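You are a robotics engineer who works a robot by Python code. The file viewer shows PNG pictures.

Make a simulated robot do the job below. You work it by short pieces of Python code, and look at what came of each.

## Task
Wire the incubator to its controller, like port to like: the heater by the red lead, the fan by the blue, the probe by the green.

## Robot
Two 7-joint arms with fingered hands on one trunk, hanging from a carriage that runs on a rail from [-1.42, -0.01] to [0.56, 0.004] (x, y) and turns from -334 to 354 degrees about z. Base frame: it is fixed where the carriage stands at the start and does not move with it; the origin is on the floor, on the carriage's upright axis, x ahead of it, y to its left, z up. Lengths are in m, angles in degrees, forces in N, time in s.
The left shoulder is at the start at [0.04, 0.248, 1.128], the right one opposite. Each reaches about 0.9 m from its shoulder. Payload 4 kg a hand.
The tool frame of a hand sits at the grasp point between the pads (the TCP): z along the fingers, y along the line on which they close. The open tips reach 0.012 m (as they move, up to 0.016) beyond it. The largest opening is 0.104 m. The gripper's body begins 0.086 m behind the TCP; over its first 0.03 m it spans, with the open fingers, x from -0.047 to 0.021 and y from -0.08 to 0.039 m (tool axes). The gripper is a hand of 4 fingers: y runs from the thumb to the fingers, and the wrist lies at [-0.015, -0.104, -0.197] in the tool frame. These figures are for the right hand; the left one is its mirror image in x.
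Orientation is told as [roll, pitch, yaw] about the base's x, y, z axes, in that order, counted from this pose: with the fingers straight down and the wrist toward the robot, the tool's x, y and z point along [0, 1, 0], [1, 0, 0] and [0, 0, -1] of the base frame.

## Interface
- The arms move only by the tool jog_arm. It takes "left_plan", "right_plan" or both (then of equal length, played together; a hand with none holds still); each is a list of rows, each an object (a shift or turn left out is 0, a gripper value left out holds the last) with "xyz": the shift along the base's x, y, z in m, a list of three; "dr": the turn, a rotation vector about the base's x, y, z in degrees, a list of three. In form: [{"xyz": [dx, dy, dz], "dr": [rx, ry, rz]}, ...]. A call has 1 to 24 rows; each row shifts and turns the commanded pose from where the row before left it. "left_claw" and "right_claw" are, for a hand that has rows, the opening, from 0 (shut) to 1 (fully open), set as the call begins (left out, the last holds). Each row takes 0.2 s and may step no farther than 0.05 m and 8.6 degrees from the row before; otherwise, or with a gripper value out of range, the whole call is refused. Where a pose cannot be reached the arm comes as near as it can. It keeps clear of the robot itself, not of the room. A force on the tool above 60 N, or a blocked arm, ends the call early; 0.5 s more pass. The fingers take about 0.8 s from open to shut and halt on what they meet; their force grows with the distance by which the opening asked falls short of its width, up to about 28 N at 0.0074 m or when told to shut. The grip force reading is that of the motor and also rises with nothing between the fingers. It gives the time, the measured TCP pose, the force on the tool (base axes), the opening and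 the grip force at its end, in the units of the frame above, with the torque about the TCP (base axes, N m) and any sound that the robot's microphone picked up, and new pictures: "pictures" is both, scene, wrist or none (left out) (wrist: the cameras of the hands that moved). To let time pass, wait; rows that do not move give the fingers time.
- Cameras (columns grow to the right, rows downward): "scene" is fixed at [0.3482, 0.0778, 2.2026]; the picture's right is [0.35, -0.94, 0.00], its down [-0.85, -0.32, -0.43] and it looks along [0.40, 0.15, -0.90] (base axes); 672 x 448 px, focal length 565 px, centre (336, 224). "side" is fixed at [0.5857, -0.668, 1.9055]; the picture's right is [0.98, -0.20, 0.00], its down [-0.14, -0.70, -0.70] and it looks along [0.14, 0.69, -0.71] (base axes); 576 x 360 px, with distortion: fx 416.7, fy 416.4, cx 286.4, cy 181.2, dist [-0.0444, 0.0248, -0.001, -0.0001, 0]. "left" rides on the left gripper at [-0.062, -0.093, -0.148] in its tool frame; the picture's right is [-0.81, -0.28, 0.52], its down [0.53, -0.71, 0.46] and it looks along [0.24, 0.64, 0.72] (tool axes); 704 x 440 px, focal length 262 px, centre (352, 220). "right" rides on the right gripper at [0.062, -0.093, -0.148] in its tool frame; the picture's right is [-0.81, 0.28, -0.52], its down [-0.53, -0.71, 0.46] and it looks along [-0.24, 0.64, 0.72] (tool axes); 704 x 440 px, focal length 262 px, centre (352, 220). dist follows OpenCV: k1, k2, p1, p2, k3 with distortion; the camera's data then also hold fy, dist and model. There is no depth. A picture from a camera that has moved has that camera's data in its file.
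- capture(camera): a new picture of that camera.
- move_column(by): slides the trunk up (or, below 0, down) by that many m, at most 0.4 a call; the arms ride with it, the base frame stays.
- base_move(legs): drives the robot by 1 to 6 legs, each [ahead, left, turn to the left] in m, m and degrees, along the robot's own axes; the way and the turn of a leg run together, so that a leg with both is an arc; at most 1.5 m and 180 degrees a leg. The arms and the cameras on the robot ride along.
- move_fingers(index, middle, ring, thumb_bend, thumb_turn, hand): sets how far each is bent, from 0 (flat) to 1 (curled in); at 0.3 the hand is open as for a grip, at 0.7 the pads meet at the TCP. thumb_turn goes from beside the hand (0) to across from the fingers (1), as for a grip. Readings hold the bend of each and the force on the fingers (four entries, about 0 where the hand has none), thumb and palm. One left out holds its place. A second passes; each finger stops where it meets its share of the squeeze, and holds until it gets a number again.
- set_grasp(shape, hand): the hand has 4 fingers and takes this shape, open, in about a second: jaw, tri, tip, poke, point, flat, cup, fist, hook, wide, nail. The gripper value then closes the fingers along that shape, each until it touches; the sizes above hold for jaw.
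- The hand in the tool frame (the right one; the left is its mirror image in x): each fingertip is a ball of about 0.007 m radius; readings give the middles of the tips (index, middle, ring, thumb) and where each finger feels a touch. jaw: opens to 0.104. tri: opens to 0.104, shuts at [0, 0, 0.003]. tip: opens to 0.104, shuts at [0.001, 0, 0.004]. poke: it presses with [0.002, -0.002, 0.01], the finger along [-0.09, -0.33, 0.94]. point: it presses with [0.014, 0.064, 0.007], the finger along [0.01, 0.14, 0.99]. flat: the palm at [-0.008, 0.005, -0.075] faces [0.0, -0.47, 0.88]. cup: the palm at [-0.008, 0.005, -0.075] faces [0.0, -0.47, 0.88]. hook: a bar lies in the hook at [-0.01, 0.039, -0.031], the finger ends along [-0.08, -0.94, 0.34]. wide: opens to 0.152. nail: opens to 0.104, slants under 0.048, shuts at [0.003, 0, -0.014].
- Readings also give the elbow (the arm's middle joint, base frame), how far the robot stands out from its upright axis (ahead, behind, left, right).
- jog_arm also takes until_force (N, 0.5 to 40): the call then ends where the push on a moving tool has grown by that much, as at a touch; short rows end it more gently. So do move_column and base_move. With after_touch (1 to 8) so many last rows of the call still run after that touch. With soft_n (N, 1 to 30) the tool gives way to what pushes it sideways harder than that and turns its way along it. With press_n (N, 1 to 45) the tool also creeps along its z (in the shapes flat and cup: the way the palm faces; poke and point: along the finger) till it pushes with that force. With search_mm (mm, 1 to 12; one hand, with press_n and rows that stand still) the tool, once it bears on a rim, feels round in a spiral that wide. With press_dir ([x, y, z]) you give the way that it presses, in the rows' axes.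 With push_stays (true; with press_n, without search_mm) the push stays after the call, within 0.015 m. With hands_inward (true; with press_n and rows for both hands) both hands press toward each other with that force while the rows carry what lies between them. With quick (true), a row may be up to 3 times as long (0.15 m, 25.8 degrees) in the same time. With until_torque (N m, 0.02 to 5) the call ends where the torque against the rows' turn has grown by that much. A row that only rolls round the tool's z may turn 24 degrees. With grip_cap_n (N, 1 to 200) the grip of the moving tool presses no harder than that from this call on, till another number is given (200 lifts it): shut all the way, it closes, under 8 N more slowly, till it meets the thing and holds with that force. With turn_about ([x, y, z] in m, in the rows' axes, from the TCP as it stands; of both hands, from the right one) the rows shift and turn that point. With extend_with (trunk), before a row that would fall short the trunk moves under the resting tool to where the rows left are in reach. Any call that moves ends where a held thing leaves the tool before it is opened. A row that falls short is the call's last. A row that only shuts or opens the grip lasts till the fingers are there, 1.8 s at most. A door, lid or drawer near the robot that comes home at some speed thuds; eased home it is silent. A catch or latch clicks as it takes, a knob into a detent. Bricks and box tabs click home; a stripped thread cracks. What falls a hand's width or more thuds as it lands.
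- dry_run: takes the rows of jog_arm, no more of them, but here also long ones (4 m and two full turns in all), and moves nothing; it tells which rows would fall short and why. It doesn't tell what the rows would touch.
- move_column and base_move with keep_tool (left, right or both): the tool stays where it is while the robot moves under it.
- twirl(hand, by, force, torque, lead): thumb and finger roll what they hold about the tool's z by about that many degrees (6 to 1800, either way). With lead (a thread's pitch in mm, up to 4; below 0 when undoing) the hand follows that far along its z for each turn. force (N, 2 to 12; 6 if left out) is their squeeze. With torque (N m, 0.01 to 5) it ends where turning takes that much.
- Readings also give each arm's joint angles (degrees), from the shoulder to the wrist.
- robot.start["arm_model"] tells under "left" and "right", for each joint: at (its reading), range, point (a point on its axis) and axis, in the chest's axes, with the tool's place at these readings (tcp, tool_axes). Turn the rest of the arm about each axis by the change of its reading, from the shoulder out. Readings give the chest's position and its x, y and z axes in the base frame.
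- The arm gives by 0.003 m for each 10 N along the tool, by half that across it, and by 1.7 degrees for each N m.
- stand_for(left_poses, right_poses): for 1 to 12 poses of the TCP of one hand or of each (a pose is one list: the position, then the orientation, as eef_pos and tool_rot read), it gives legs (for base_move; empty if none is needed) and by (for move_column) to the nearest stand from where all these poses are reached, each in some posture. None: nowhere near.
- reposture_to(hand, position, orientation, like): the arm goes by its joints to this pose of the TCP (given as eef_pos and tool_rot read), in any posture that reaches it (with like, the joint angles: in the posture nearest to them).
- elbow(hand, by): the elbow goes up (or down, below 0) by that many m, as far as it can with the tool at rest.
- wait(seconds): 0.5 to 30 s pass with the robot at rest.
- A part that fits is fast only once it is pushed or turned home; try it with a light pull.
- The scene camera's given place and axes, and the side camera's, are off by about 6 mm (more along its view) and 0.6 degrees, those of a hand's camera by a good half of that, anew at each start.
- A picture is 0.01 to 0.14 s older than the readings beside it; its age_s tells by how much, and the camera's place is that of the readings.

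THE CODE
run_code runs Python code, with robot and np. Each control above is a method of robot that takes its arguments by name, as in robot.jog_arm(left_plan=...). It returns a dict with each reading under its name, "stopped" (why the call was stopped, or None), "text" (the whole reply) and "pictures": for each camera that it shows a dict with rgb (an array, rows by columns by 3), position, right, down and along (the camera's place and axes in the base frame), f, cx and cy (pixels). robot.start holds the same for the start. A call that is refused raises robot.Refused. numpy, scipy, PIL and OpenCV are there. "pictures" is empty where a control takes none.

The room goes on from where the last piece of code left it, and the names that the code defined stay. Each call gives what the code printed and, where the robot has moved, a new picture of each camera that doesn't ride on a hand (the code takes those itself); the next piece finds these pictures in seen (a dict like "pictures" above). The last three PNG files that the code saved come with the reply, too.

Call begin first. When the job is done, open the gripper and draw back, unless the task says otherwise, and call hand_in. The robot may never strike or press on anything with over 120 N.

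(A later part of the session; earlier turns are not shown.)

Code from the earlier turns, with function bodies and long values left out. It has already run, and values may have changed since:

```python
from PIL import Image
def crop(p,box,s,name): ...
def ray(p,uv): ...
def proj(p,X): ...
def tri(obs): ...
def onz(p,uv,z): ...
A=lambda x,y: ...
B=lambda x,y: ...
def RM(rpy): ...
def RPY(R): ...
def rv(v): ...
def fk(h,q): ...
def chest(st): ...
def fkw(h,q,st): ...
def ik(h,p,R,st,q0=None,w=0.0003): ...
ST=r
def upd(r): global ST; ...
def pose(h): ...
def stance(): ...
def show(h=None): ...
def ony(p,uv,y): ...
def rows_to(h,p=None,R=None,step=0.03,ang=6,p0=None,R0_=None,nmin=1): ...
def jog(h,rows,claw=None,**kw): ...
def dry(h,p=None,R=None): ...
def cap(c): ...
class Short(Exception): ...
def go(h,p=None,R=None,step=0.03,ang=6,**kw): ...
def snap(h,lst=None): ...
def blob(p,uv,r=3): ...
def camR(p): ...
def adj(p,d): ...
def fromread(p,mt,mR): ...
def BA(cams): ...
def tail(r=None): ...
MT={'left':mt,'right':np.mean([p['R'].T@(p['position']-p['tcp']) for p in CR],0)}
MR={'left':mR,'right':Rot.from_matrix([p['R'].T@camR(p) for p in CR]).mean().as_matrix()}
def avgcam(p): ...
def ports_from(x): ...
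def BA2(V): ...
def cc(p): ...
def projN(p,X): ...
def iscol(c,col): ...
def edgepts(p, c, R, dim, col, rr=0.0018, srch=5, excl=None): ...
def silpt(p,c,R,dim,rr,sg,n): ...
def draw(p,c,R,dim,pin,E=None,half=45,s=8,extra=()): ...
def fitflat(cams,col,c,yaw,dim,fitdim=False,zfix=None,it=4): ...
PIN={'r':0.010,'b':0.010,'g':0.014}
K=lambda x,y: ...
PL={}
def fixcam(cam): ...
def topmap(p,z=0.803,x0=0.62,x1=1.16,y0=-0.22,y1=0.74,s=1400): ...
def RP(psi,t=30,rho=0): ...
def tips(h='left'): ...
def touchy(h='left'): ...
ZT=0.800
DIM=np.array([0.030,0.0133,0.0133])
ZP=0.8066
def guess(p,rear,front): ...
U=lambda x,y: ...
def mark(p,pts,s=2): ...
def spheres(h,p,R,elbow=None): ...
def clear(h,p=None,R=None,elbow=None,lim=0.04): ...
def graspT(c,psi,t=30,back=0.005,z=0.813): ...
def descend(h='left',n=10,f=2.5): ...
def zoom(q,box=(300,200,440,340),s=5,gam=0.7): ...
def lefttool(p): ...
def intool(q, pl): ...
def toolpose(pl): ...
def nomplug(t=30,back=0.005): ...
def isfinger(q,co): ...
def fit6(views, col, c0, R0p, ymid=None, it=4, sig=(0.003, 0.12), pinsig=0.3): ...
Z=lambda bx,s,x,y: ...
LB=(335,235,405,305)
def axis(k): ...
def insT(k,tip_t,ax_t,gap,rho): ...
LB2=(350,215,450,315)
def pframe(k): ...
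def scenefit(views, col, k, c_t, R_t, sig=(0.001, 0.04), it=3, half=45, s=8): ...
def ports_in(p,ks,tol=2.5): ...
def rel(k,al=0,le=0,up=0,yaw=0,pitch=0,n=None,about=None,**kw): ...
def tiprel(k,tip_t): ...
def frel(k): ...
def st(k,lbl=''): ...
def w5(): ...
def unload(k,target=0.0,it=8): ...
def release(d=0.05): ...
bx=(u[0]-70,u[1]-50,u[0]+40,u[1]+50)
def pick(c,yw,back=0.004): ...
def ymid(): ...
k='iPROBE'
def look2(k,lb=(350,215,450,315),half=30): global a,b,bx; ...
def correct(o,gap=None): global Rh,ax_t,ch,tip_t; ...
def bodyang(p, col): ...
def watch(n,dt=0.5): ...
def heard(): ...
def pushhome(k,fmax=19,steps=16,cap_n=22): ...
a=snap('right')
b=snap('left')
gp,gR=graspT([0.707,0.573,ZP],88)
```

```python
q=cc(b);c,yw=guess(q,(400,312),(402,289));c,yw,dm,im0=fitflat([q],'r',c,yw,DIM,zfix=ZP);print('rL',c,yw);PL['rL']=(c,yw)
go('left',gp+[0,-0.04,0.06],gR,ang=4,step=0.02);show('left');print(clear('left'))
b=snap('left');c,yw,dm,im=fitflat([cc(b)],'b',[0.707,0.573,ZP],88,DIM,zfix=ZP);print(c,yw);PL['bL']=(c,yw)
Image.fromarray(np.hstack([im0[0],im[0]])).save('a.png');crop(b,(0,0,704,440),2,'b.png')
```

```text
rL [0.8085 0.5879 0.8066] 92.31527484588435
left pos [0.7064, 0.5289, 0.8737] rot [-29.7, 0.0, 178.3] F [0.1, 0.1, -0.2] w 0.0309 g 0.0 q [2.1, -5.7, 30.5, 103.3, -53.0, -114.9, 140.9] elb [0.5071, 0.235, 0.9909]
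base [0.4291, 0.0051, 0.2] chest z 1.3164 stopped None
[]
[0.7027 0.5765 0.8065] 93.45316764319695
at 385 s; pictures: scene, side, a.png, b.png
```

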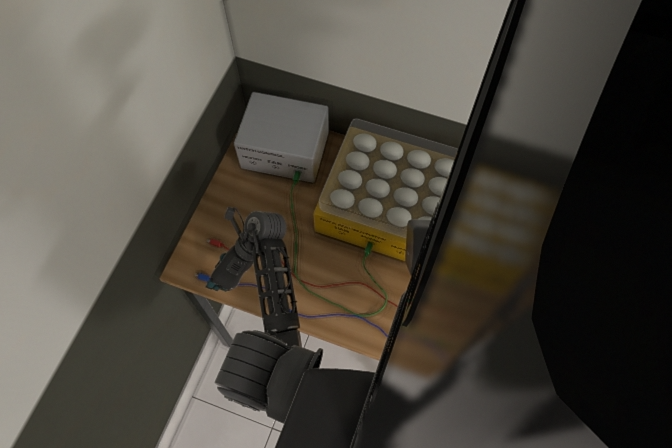

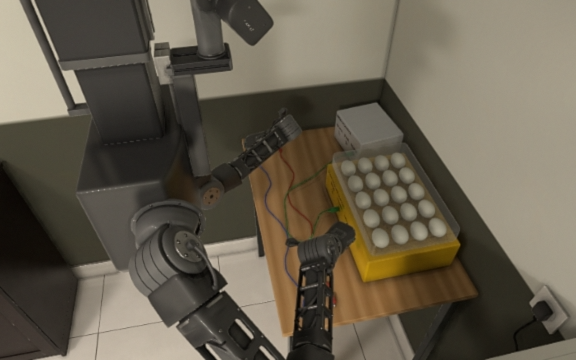

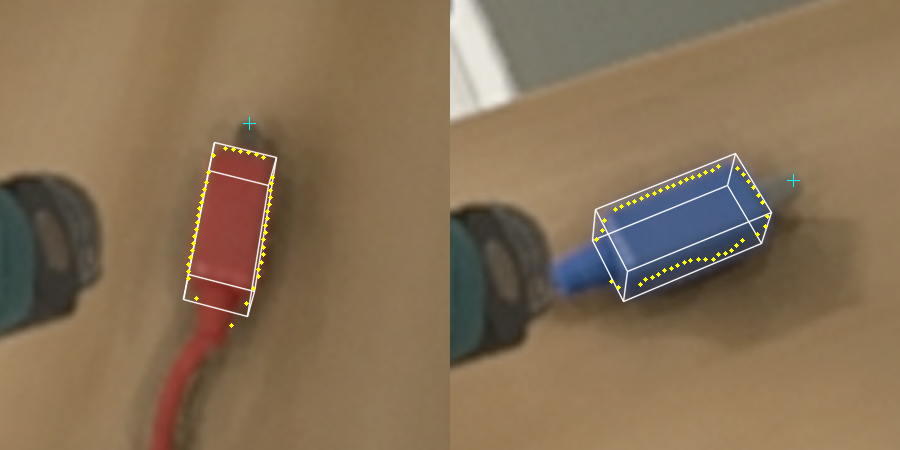

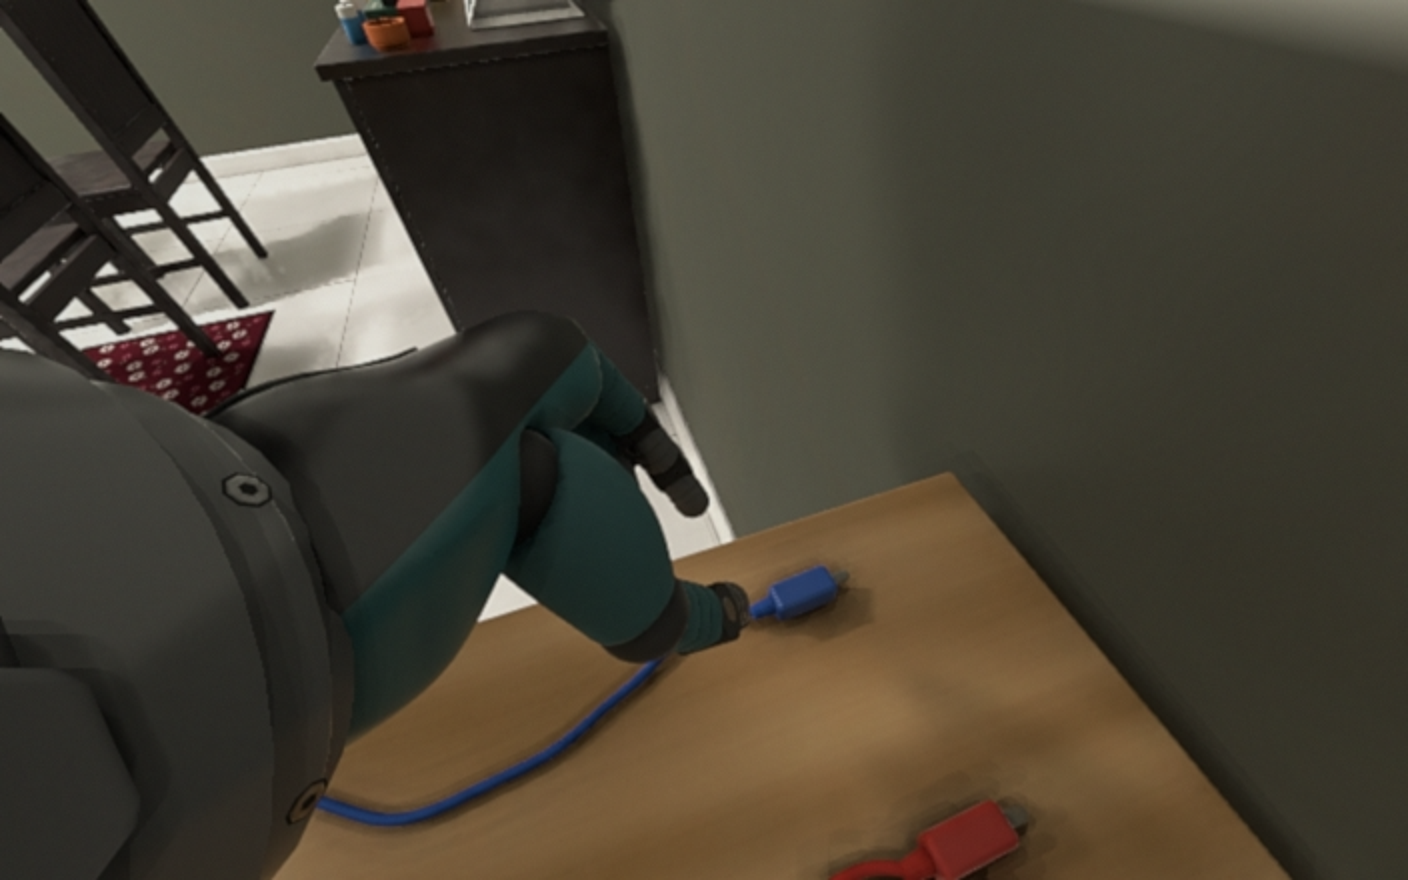

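```python
b1=b
go('left',[0.665,0.545,0.865],RP(45),ang=4,step=0.02);show('left');print(clear('left'))
b=snap('left')
c,yw,dm,im=fitflat([cc(b1),cc(b)],'b',[0.704,0.575,ZP],92,DIM,fitdim=True);print(c,yw,dm)
Image.fromarray(np.hstack(im)).save('a.png');crop(b,(0,0,704,440),2,'b.png')
```

```text
left pos [0.6642, 0.544, 0.8643] rot [-29.8, -0.3, 135.3] F [-0.1, 0.0, 0.2] w 0.0309 g 0.0 q [-33.2, 8.2, 20.5, 123.6, -28.9, -92.5, 130.6] elb [0.318, 0.3067, 1.0353]
base [0.4291, 0.0051, 0.2] chest z 1.3169 stopped None
[]
[0.7078 0.5723 0.8106] 93.75491674478009 [0.0319 0.0134 0.0053]
at 388 s; pictures: scene, side, a.png, b.png
```

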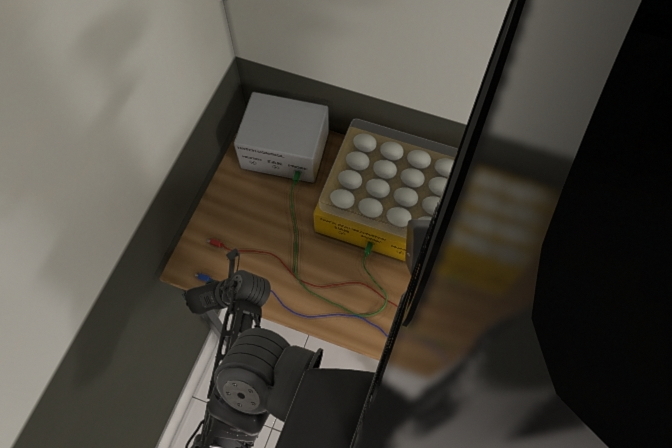

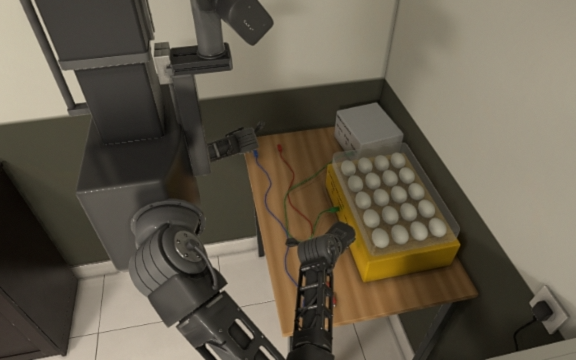

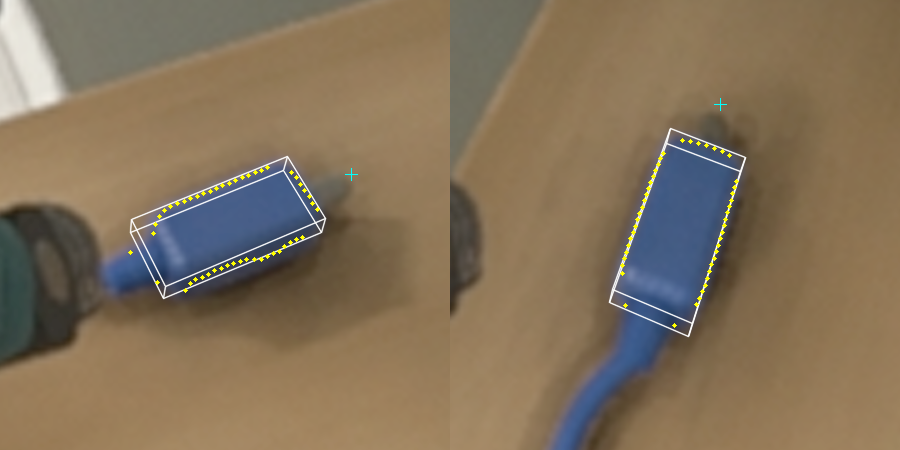

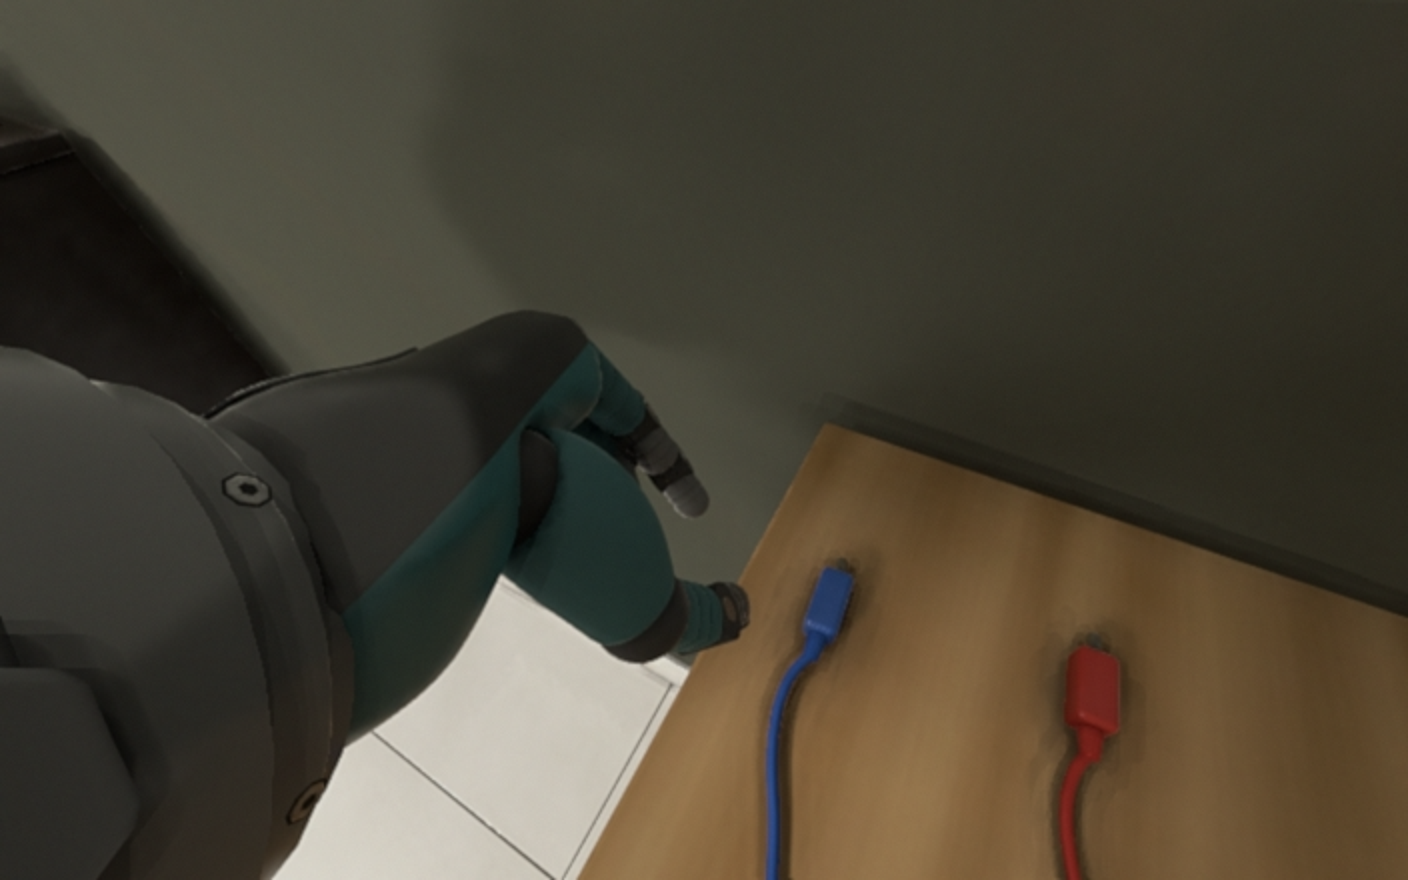

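```python
def iscol(c,col):
    r,g,b=c[...,0],c[...,1],c[...,2]
    if col=='r': return (r>2.0*g)&(r>1.9*b)&(r>25)
    if col=='g': return (g>1.35*r)&(g>1.3*b)&(g>18)
    return (b>1.08*r)&(b>1.12*g)&(b>22)
c,yw,dm,im=fitflat([cc(b1),cc(b)],'b',[0.705,0.575,ZP],93,DIM,fitdim=True);print(c,yw,dm)
c,yw,dm,im=fitflat([cc(b1),cc(b)],'b',c,yw,DIM,zfix=ZP);print(c,yw,dm);PL['bL']=(c,yw)
c_,y_,dm,im2=fitflat([cc(b1),cc(b)],'r',*PL['rL'],DIM,fitdim=True);print(c_,y_,dm)
Image.fromarray(np.vstack([np.hstack(im),np.hstack(im2)])).save('a.png')
```

```text
[0.7077 0.5734 0.8079] 93.81471170951434 [0.03   0.0141 0.0119]
[0.7076 0.5733 0.8068] 93.5616670075658 [0.03   0.0133 0.0133]
[0.8074 0.5882 0.8066] 92.01305367640403 [0.0294 0.0131 0.0128]
at 388 s; pictures: a.png
```

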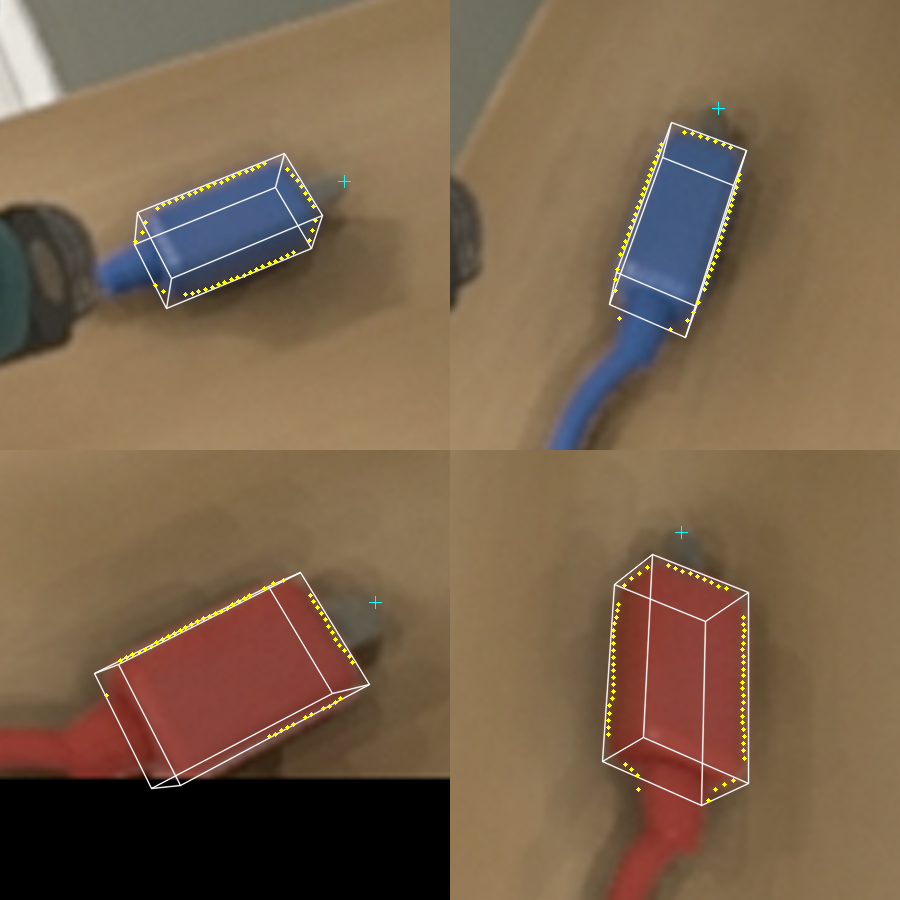

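```python
for col_ in 'br':
    for p in (b1,b):
        c_,y_,dm,im2=fitflat([cc(p)],col_,*PL[col_+'L'],DIM,zfix=ZP);print(col_,c_,y_)
for p in(b1,b): print(p['position'],fromread(p,MT['left'],MR['left'])['position'],p['age_s'])
print(tri([(cc(b1),(200+ (345-0)/5*0+0,0))]) if False else '')
for p,uv in((b1,(402,295)),(b,(414,302))): print(onz(cc(p),uv,ZP))
print(tri([(cc(b1),(402,296)),(cc(b),(414.5,302.5))]))
print('table corner',onz(cc(b1),(474,236),ZT),onz(cc(b),(414,212),ZT))
```

```text
b [0.7074 0.5735 0.8066] 93.52852193194131
b [0.7077 0.5731 0.8067] 93.62224325374964
r [0.8075 0.5879 0.8066] 92.2402195347636
r [0.8084 0.5895 0.8065] 91.82847197839057
[0.7985 0.5071 1.0312] [0.7971 0.5056 1.0329] 0.021
[0.7177 0.4663 1.0241] [0.7148 0.4652 1.0223] 0.045

[0.707  0.5756 0.8066]
[0.7078 0.5742 0.8066]
(array([0.7081, 0.5748, 0.8061]), [[-0.4, 0.5], [-0.1, -0.7]])
table corner [0.6671 0.6819 0.8   ] [0.6685 0.6821 0.8   ]
at 388 s; pictures: none, as the robot has not moved
```

```python
def pick(c,yw,back=0.004,capn=11):
    gp,gR=graspT(c,yw,back=back)
    go('left',gp+[0,0,0.03],gR,until_force=3);go('left',gp+[0,0,0.012],gR,until_force=3);print(clear('left'))
    assert not ST['stopped']
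    descend()
    assert abs(pose('left')[0][2]-0.8128)<0.0028
    jog('left',[{}]*7,claw=0,grip_cap_n=capn);touchy()
    g0=cap('left')
    jog('left',[{'xyz':[0,0,0.006]}]*4+[{}]*2);show('left');touchy();tail()
    g1=cap('left')
    Image.fromarray(np.hstack([zoom(g0,LB,10),zoom(g1,LB,10)])).save('a.png');return g0,g1
gp,gR=graspT(*PL['bL'],back=0.004)
print(dry('left',gp+[0,0,0.04],gR))
go('left',gp+[0,0,0.045],gR,ang=4,step=0.02);show('left')
col='b';G0,G1=pick(*PL['bL'])
```

```text
every row is in reach
left fingertips at the last pose, as now bent (base frame): [[0.686, 0.569, 0.85], [0.714, 0.538, 0.889], [0.718, 0.519, 0.889], [0.731, 0.572, 0.851]]
left pos [0.7073, 0.5682, 0.8593] rot [-30.5, -0.1, -176.4] F [0.9, -0.1, 0.3] w 0.0309 g 0.1 q [5.2, 0.5, 32.9, 94.5, -48.4, -115.3, 146.2] elb [0.5228, 0.2699, 0.9985]
base [0.4291, 0.0051, 0.2] chest z 1.3168 stopped None
[]
left pos [0.7075, 0.5696, 0.8134] rot [-29.9, 0.1, -176.6] F [-0.1, 0.0, -0.1] w 0.031 g 0.0 q [5.9, -0.2, 34.4, 87.0, -47.0, -109.3, 150.9] elb [0.5251, 0.2673, 0.9948]
base [0.4291, 0.0051, 0.2] chest z 1.3167 stopped stopped in row 9 (left hand): the force on the tool changed by as much as was asked; the commanded pose now lies on the row's line, as far along as the tool got
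{'left_force': [-0.1, 0.0, -0.1], 'left_torque': [0.04, 0.0, -0.01], 'left_grip_width': 0.031, 'left_grasp_force': 0.0, 'left_finger forces': [0.0, 0.1, 0.0, 0.0, 0.6, 0.0], 'left_fingertips': [[-0.0001, 0.0224, 0.004], [0.0089, -0.0038, -0.0471], [0.0246, -0.0074, -0.0566], [0.0002, -0.0223, 0.0029]], 'left_touch': [None, None, None, [0.0061, -0.0245, 0.0108]]}
{'left_force': [0.2, 0.0, 0.6], 'left_mean force': [-0.01, 0.15, 0.09], 'left_torque': [-0.02, 0.03, 0.03], 'left_grip_width': 0.0132, 'left_grasp_force': 4.8, 'left_finger forces': [3.6, 0.0, 0.1, 0.1, 3.8, 0.1], 'left_fingertips': [[-0.001, 0.0121, 0.0032], [0.0078, -0.0029, -0.0561], [0.025, -0.0047, -0.064], [0.0002, -0.0128, 0.0037]], 'left_touch': [[-0.0006, 0.0066, 0.0042], None, None, [0.0007, -0.0069, 0.003]]}
left pos [0.7072, 0.5693, 0.8369] rot [-30.0, 0.1, -176.6] F [-0.33, 0.01, 0.02] w 0.0132 g 5.4 q [5.5, -0.3, 34.1, 91.3, -48.0, -112.2, 147.9] elb [0.5232, 0.264, 0.9959]
base [0.4291, 0.0051, 0.2] chest z 1.3168 stopped None
{'left_force': [0.1, 1.1, 0.1], 'left_mean force': [-0.33, 0.01, 0.02], 'left_torque': [-0.02, -0.01, -0.01], 'left_grip_width': 0.0132, 'left_grasp_force': 5.4, 'left_finger forces': [3.8, 0.0, 0.0, 0.1, 3.7, 0.0], 'left_fingertips': [[-0.001, 0.0121, 0.0032], [0.0078, -0.0029, -0.0561], [0.025, -0.0047, -0.064], [0.0002, -0.0128, 0.0037]], 'left_touch': [[-0.0015, 0.0073, 0.0033], None, None, [-0.0003, -0.0063, 0.0032]]}
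left joints allow a turn about the tool's z of: [310.0, -170.0]
at 400 s; pictures: scene, side, a.png
```

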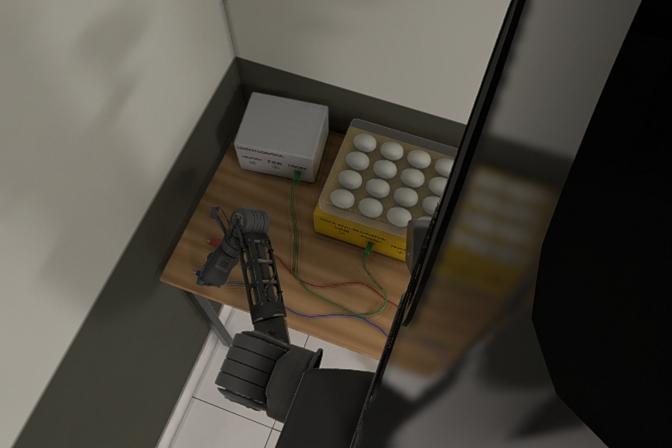

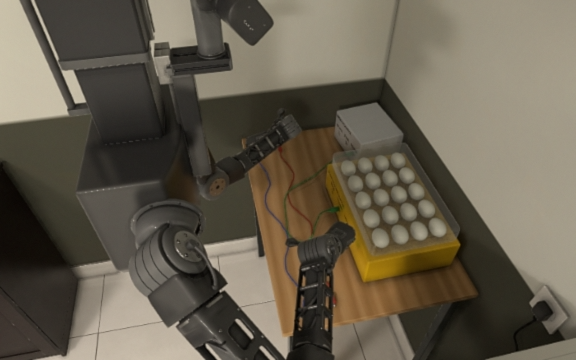

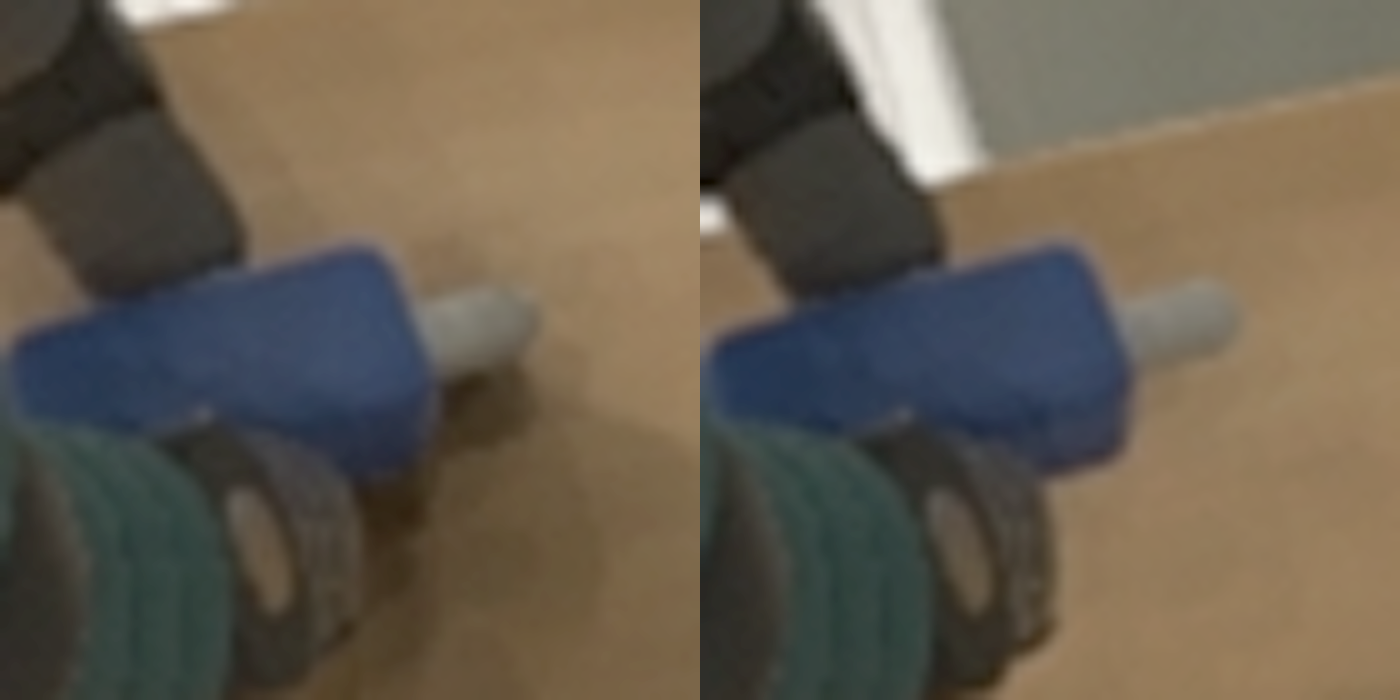

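```python
jog('left',[{}]*4,claw=0,grip_cap_n=20);touchy()
w=watch(3,1.0);Image.fromarray(np.hstack([zoom(G1,LB,10),zoom(w[-1],LB,10)])).save('a.png')
```

```text
{'left_force': [-0.1, 0.2, 0.0], 'left_mean force': [0.17, -0.02, -0.47], 'left_torque': [0.03, 0.01, -0.02], 'left_grip_width': 0.0114, 'left_grasp_force': 9.3, 'left_finger forces': [7.4, 0.0, 0.0, 0.0, 7.4, 0.0], 'left_fingertips': [[-0.0004, 0.0124, 0.0041], [0.0081, -0.0014, -0.0581], [0.0246, -0.0041, -0.066], [-0.0015, -0.0125, 0.0017]], 'left_touch': [[-0.0008, 0.008, 0.0038], None, None, [-0.0012, -0.0065, 0.0033]]}
401.7 (np.float64(-14.1), np.float64(22.9), np.float64(42.8)) 9.3 [-0.0004, 0.0124, 0.0041] [-0.0015, -0.0125, 0.0017] [0.66, 1.0, 1.0, 0.66, 1.0]
402.7 (np.float64(-13.9), np.float64(22.9), np.float64(42.8)) 9.6 [-0.0004, 0.0124, 0.0041] [-0.0015, -0.0125, 0.0017] [0.66, 1.0, 1.0, 0.66, 1.0]
403.7 (np.float64(-14.1), np.float64(22.9), np.float64(42.8)) 9.4 [-0.0004, 0.0124, 0.0041] [-0.0015, -0.0125, 0.0017] [0.66, 1.0, 1.0, 0.66, 1.0]
at 404 s; pictures: scene, side, a.png
```

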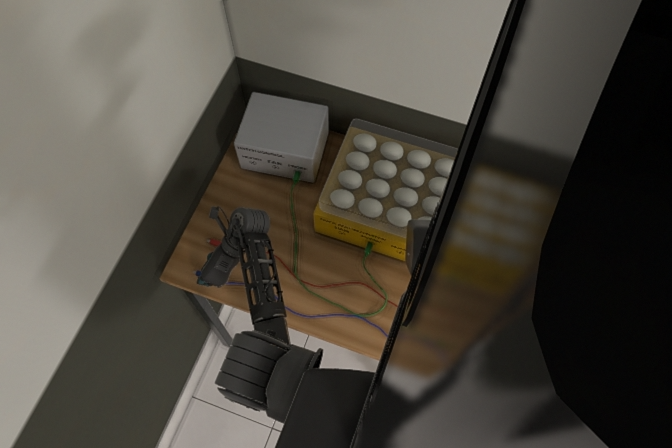

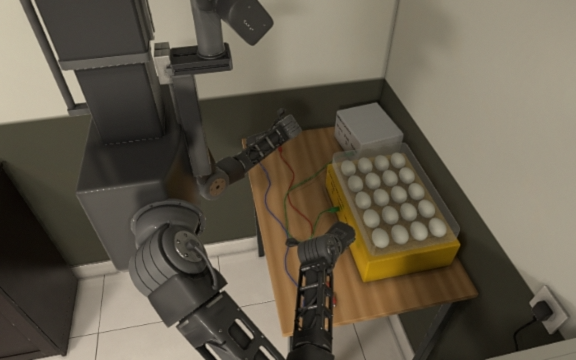

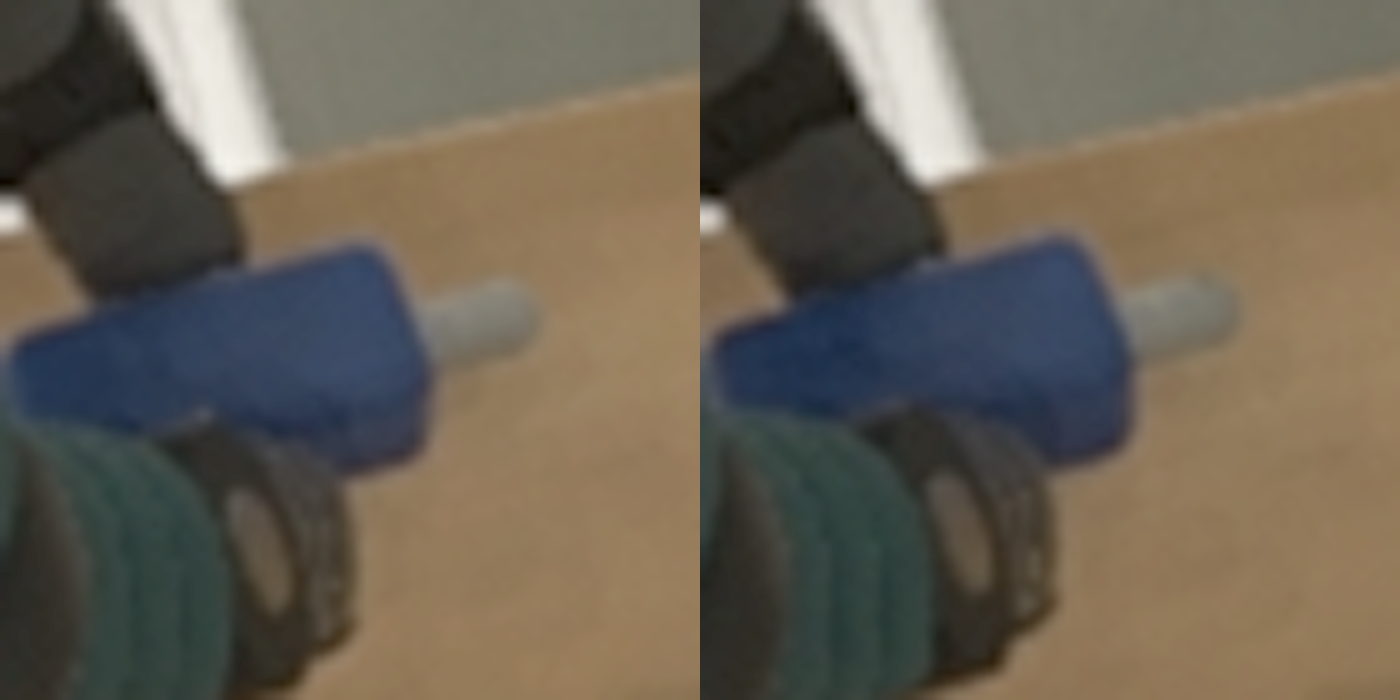

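```python
go('left',[0.74,0.55,0.86],RP(65),step=0.012,ang=3)
go('left',[0.82,0.50,0.885],RP(20,30,8),step=0.012,ang=3);show('left')
go('left',[0.86,0.46,0.885],RP(-15,30,15),step=0.012,ang=3);show('left');touchy()
Rr=RM([0,-38,50]);pr_=[0.86,0.28,0.92];print(clear('right',pr_,Rr,[0.68,-0.22,1.1]))
go('right',[0.85,0.15,0.95],[0,-30,48]);go('right',pr_,Rr,until_force=3);show('right');print(clear('right'))
def look_hand():
    global a,b,bx
    a=snap('right');b=cap('left')
    u=proj(cc(a),pose('left')[0]).astype(int);bx=(int(u[0]-35),int(u[1]-35),int(u[0]+35),int(u[1]+35));print(bx)
    Image.fromarray(np.hstack([zoom(b,LB,10),zoom(a,bx,10,0.55)])).save('a.png');crop(a,(0,0,704,440),2,'b.png')
look_hand()
```

```text
left pos [0.8208, 0.5004, 0.8854] rot [-29.8, 8.3, 109.9] F [0.6, 0.1, -0.3] w 0.0095 g 8.1 q [-18.7, 15.3, 14.9, 118.6, -16.1, -85.3, 114.1] elb [0.3979, 0.343, 1.012]
base [0.4291, 0.0051, 0.2] chest z 1.3161 stopped None
left pos [0.8604, 0.4593, 0.886] rot [-30.1, 14.9, 75.1] F [0.4, 0.5, -1.3] w 0.0095 g 8.6 q [-22.6, 27.4, 16.7, 116.8, 14.2, -68.4, 89.6] elb [0.3863, 0.4087, 1.0437]
base [0.4291, 0.0051, 0.2] chest z 1.3162 stopped None
{'left_force': [0.4, 0.5, -1.3], 'left_torque': [0.01, -0.01, 0.0], 'left_grip_width': 0.0095, 'left_grasp_force': 8.6, 'left_finger forces': [8.2, 0.0, 0.1, 0.0, 8.0, 0.0], 'left_fingertips': [[-0.0011, 0.0107, 0.0039], [0.008, -0.0016, -0.0593], [0.0246, -0.0041, -0.066], [-0.0013, -0.0122, 0.0033]], 'left_touch': [[-0.0013, 0.0069, 0.004], None, None, [-0.0015, -0.007, 0.003]]}
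[]
right pos [0.8627, 0.2803, 0.921] rot [-0.1, -37.7, 49.9] F [-0.1, -0.3, -1.0] w 0.0247 g 0.1 q [27.6, 0.1, -74.2, 83.3, -26.5, -28.1, 55.9] elb [0.6269, -0.2153, 1.0344]
base [0.4291, 0.0051, 0.2] chest z 1.3162 stopped None
[]
(199, 146, 269, 216)
at 421 s; pictures: scene, side, a.png, b.png
```

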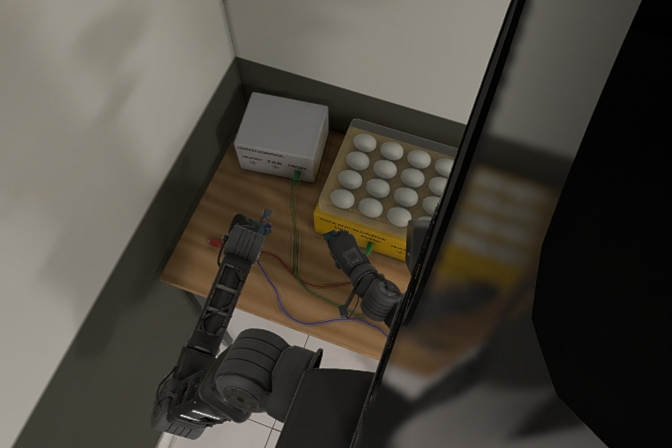

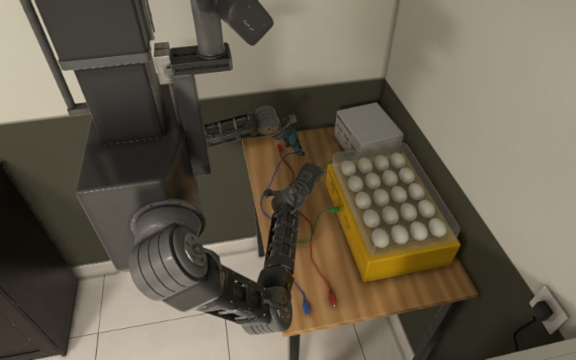

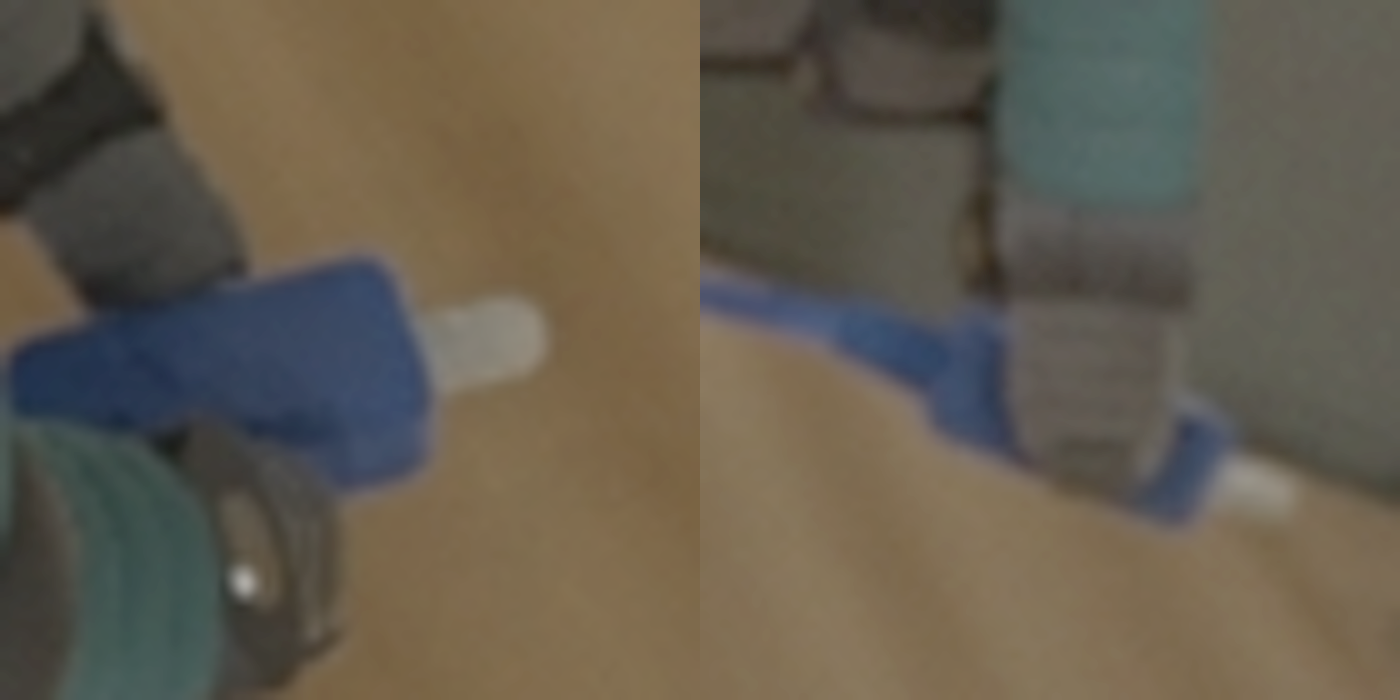

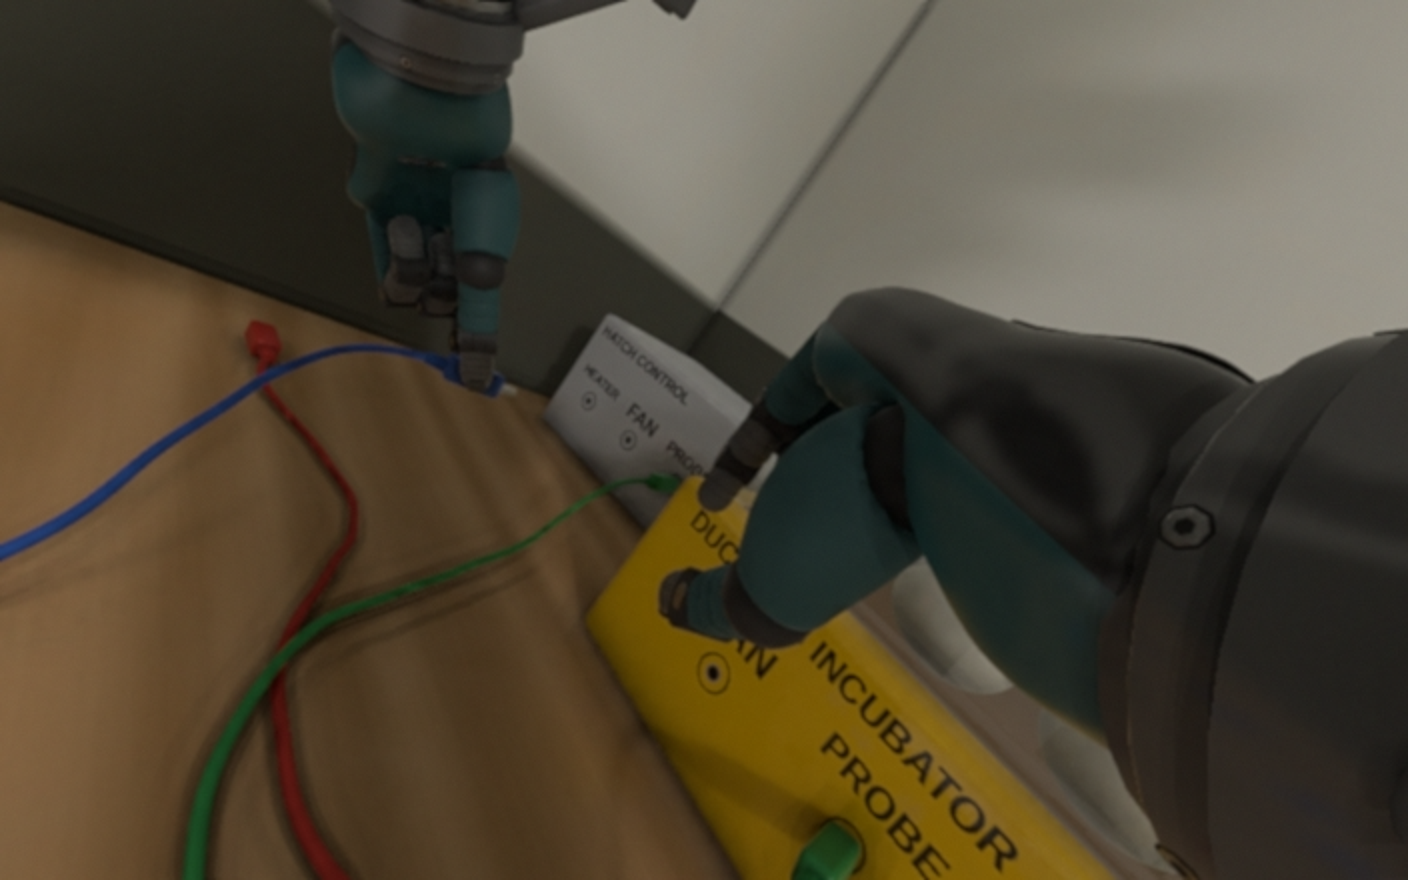

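```python
def thumbx(bx,x0,x1): return lambda q,co:(Z(bx,10,x0,0)[0]<q[0]<Z(bx,10,x1,0)[0])
vl=(lefttool(b),Z(LB,10,549,325),Z(LB,10,450,349),isfinger);vr=(intool(cc(a),b),Z(bx,10,596,507),Z(bx,10,535,484),thumbx(bx,290,490))
c0,Rn=nomplug(back=0.004)
X,e=tri([(vl[0],vl[1]),(vr[0],vr[1])]);print(Rn.T@(X-c0)*1000,e)
ch,Rh,im=fit6([vl,vr],col,c0,Rn,ymid=ymid());Image.fromarray(im).save('b.png')
tip_t=ch+Rh[:,0]*(0.015+PIN[col]);ax_t=Rh[:,0];k='cFAN'
p,R=insT(k,tip_t,ax_t,0.008,12);print(clear('left',p,R,[0.57,0.45,1.08]))
go('left',[0.93,0.50,0.875],R,step=0.012,ang=3);show('left');print(clear('left'))
go('left',p-axis(k)*0.03,R,step=0.012,until_force=3);go('left',p,R,step=0.006,until_force=3);show('left');print(clear('left'))
watch(2,1.0);look2(k)
```

```text
[22.9226 -1.4686  1.9177] [[0.0, -0.0], [-0.0, -0.0]]
dc(mm, along/side/up) [-2.2734 -0.4679  1.0166] roll,pitch(down+),yaw [ 7.0781 -2.2743 -2.0917] tip rel nominal [22.6903 -1.4391  1.9497] offs [[0.1172 0.0312 0.1039]]
[('palm', 'ctl', 0.04)]
left pos [0.9299, 0.4994, 0.8743] rot [-27.3, 11.8, 100.0] F [0.1, -0.3, 0.7] w 0.0104 g 9.2 q [-1.4, 22.3, 8.9, 100.6, -6.0, -81.6, 106.7] elb [0.4916, 0.3769, 1.0155]
base [0.4291, 0.0051, 0.2] chest z 1.3164 stopped None
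[]
left pos [1.0228, 0.514, 0.8542] rot [-27.3, 11.9, 99.9] F [-0.7, -1.4, -1.1] w 0.0103 g 9.4 q [16.8, 21.8, 2.8, 76.5, -8.4, -74.1, 106.8] elb [0.5836, 0.3716, 1.0371]
base [0.4291, 0.0051, 0.2] chest z 1.3168 stopped None
[]
429.1 (np.float64(-18.0), np.float64(22.9), np.float64(44.2)) 8.8 [-0.0011, 0.0107, 0.0039] [-0.001, -0.013, 0.0024] [0.67, 1.0, 1.0, 0.66, 1.0]
430.1 (np.float64(-13.2), np.float64(24.9), np.float64(43.2)) 9.0 [-0.0011, 0.0107, 0.0039] [0.0014, -0.0131, 0.0029] [0.67, 1.0, 1.0, 0.66, 1.0]
(276, 188, 336, 248) [-9.2  1.5 -0.6]
at 431 s; pictures: scene, side, b.png, a.png
```

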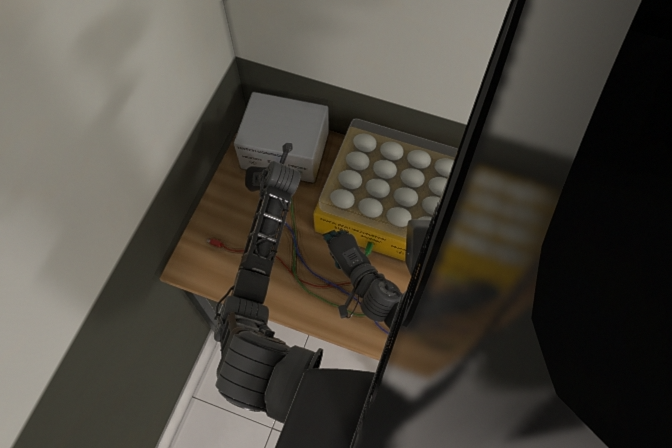

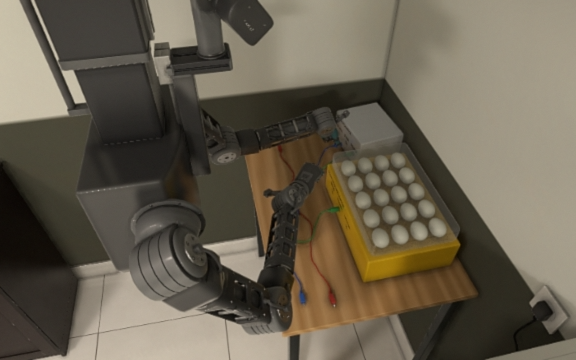

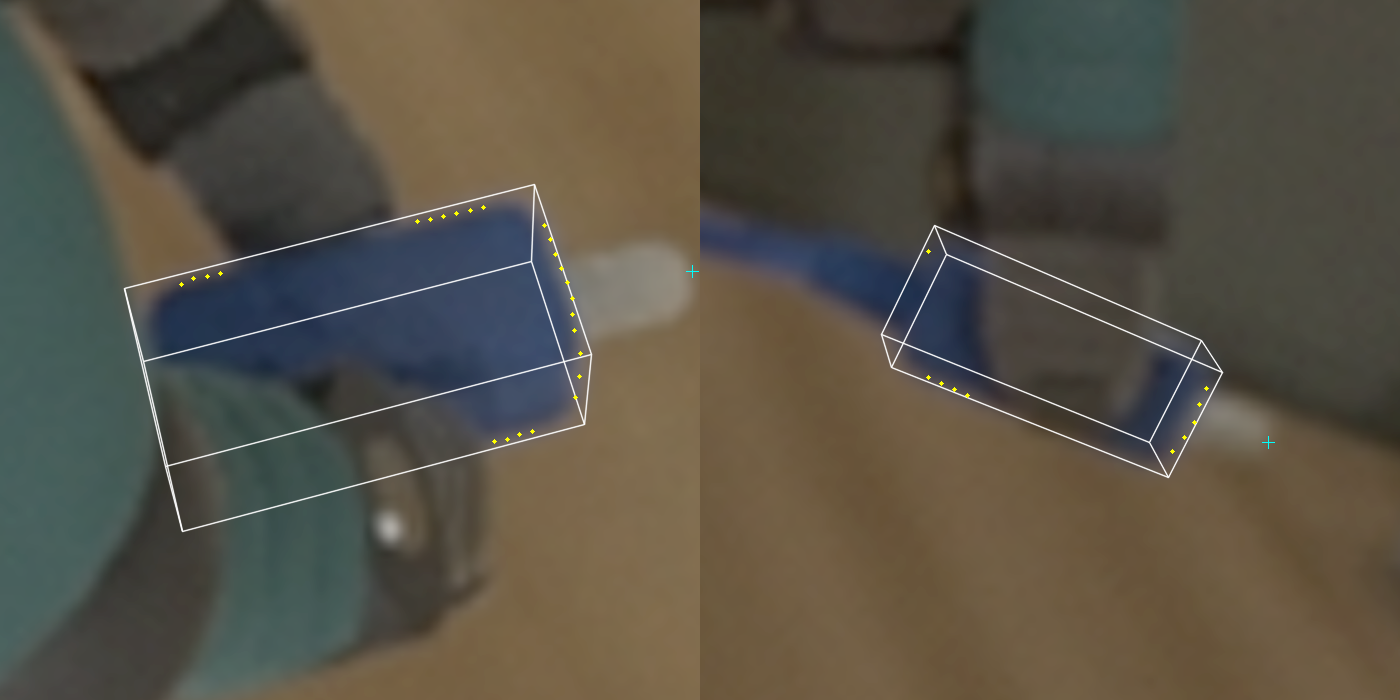

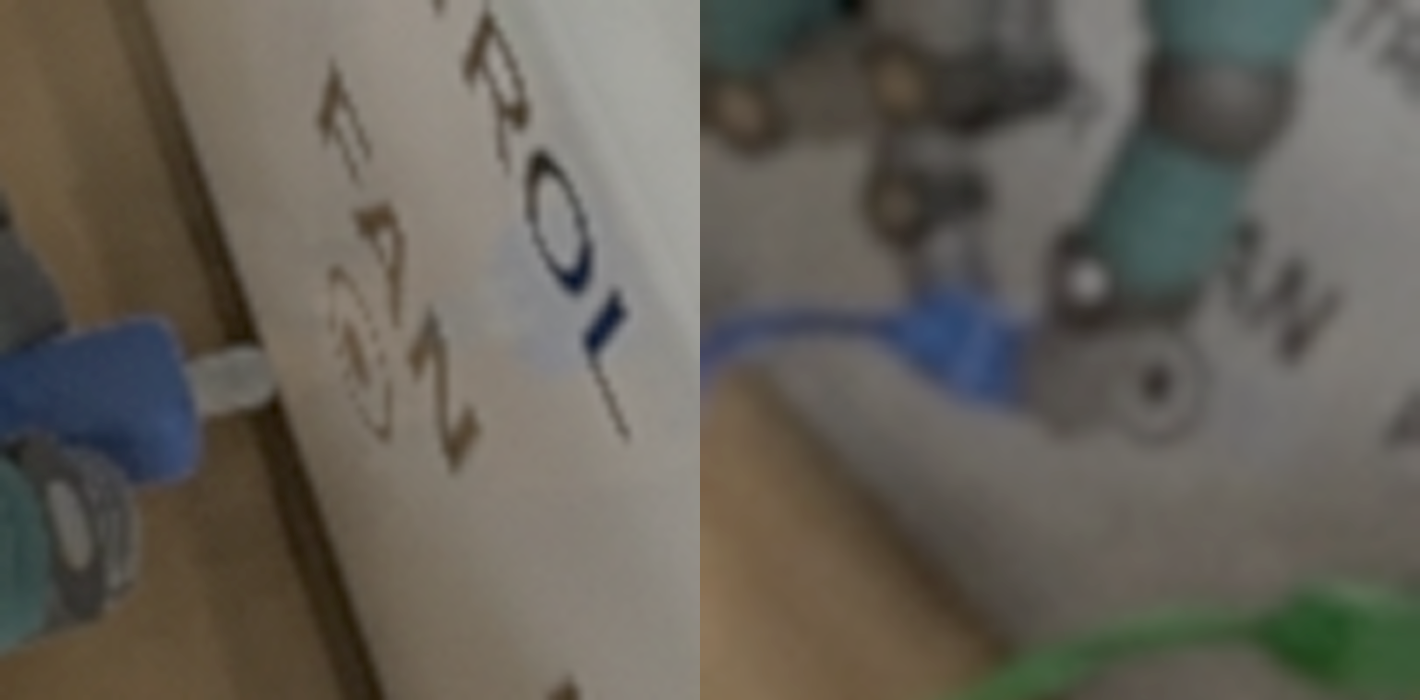

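```python
V=[dict(pic=b,tip=Z(LB2,7,281,370),pp=[Z(LB2,7,210,387)],ports={k:Z(LB2,7,356,354),**ports_in(b,['cHEAT'])}),dict(pic=a,ports=ports_in(a,['cFAN','cHEAT']),excl=lambda q,co:(q[0]>Z(bx,12,315,0)[0]) or q[1]<Z(bx,12,0,340)[1])]
o,(c2,R2),im=scenefit(V,col,k,ch,Rh,sig=(0.0007,np.array([0.015,0.06])[0]*2),it=4);Image.fromarray(im).save('b.png')
print(bodyang(b,col));w=watch(2,1.0)
```

```text
cHEAT [-0.2 -0.1]; 
cFAN [-0. -1.]; cHEAT [0.9 3.2]; 
tip-port mm (along,left,up), axis deg (left,up): [-7.8   0.89 -1.46 -0.88  0.16] +- [0.3  0.4  1.07 0.79 1.51]
 in-hand change [ 0.14  0.2  -0.33] [-2.1 -0.2 -0.9]
(np.float64(-13.8), np.float64(24.5), np.float64(43.5))
431.8 (np.float64(-14.8), np.float64(24.0), np.float64(44.0)) 9.2 [-0.0011, 0.0107, 0.0039] [-0.0001, -0.0134, 0.0026] [0.67, 1.0, 1.0, 0.66, 1.0]
433.0 (np.float64(-15.6), np.float64(23.5), np.float64(44.2)) 9.7 [-0.0011, 0.0107, 0.0039] [-0.0016, -0.0134, 0.0034] [0.67, 1.0, 1.0, 0.66, 1.0]
at 433 s; pictures: scene, side, b.png
```

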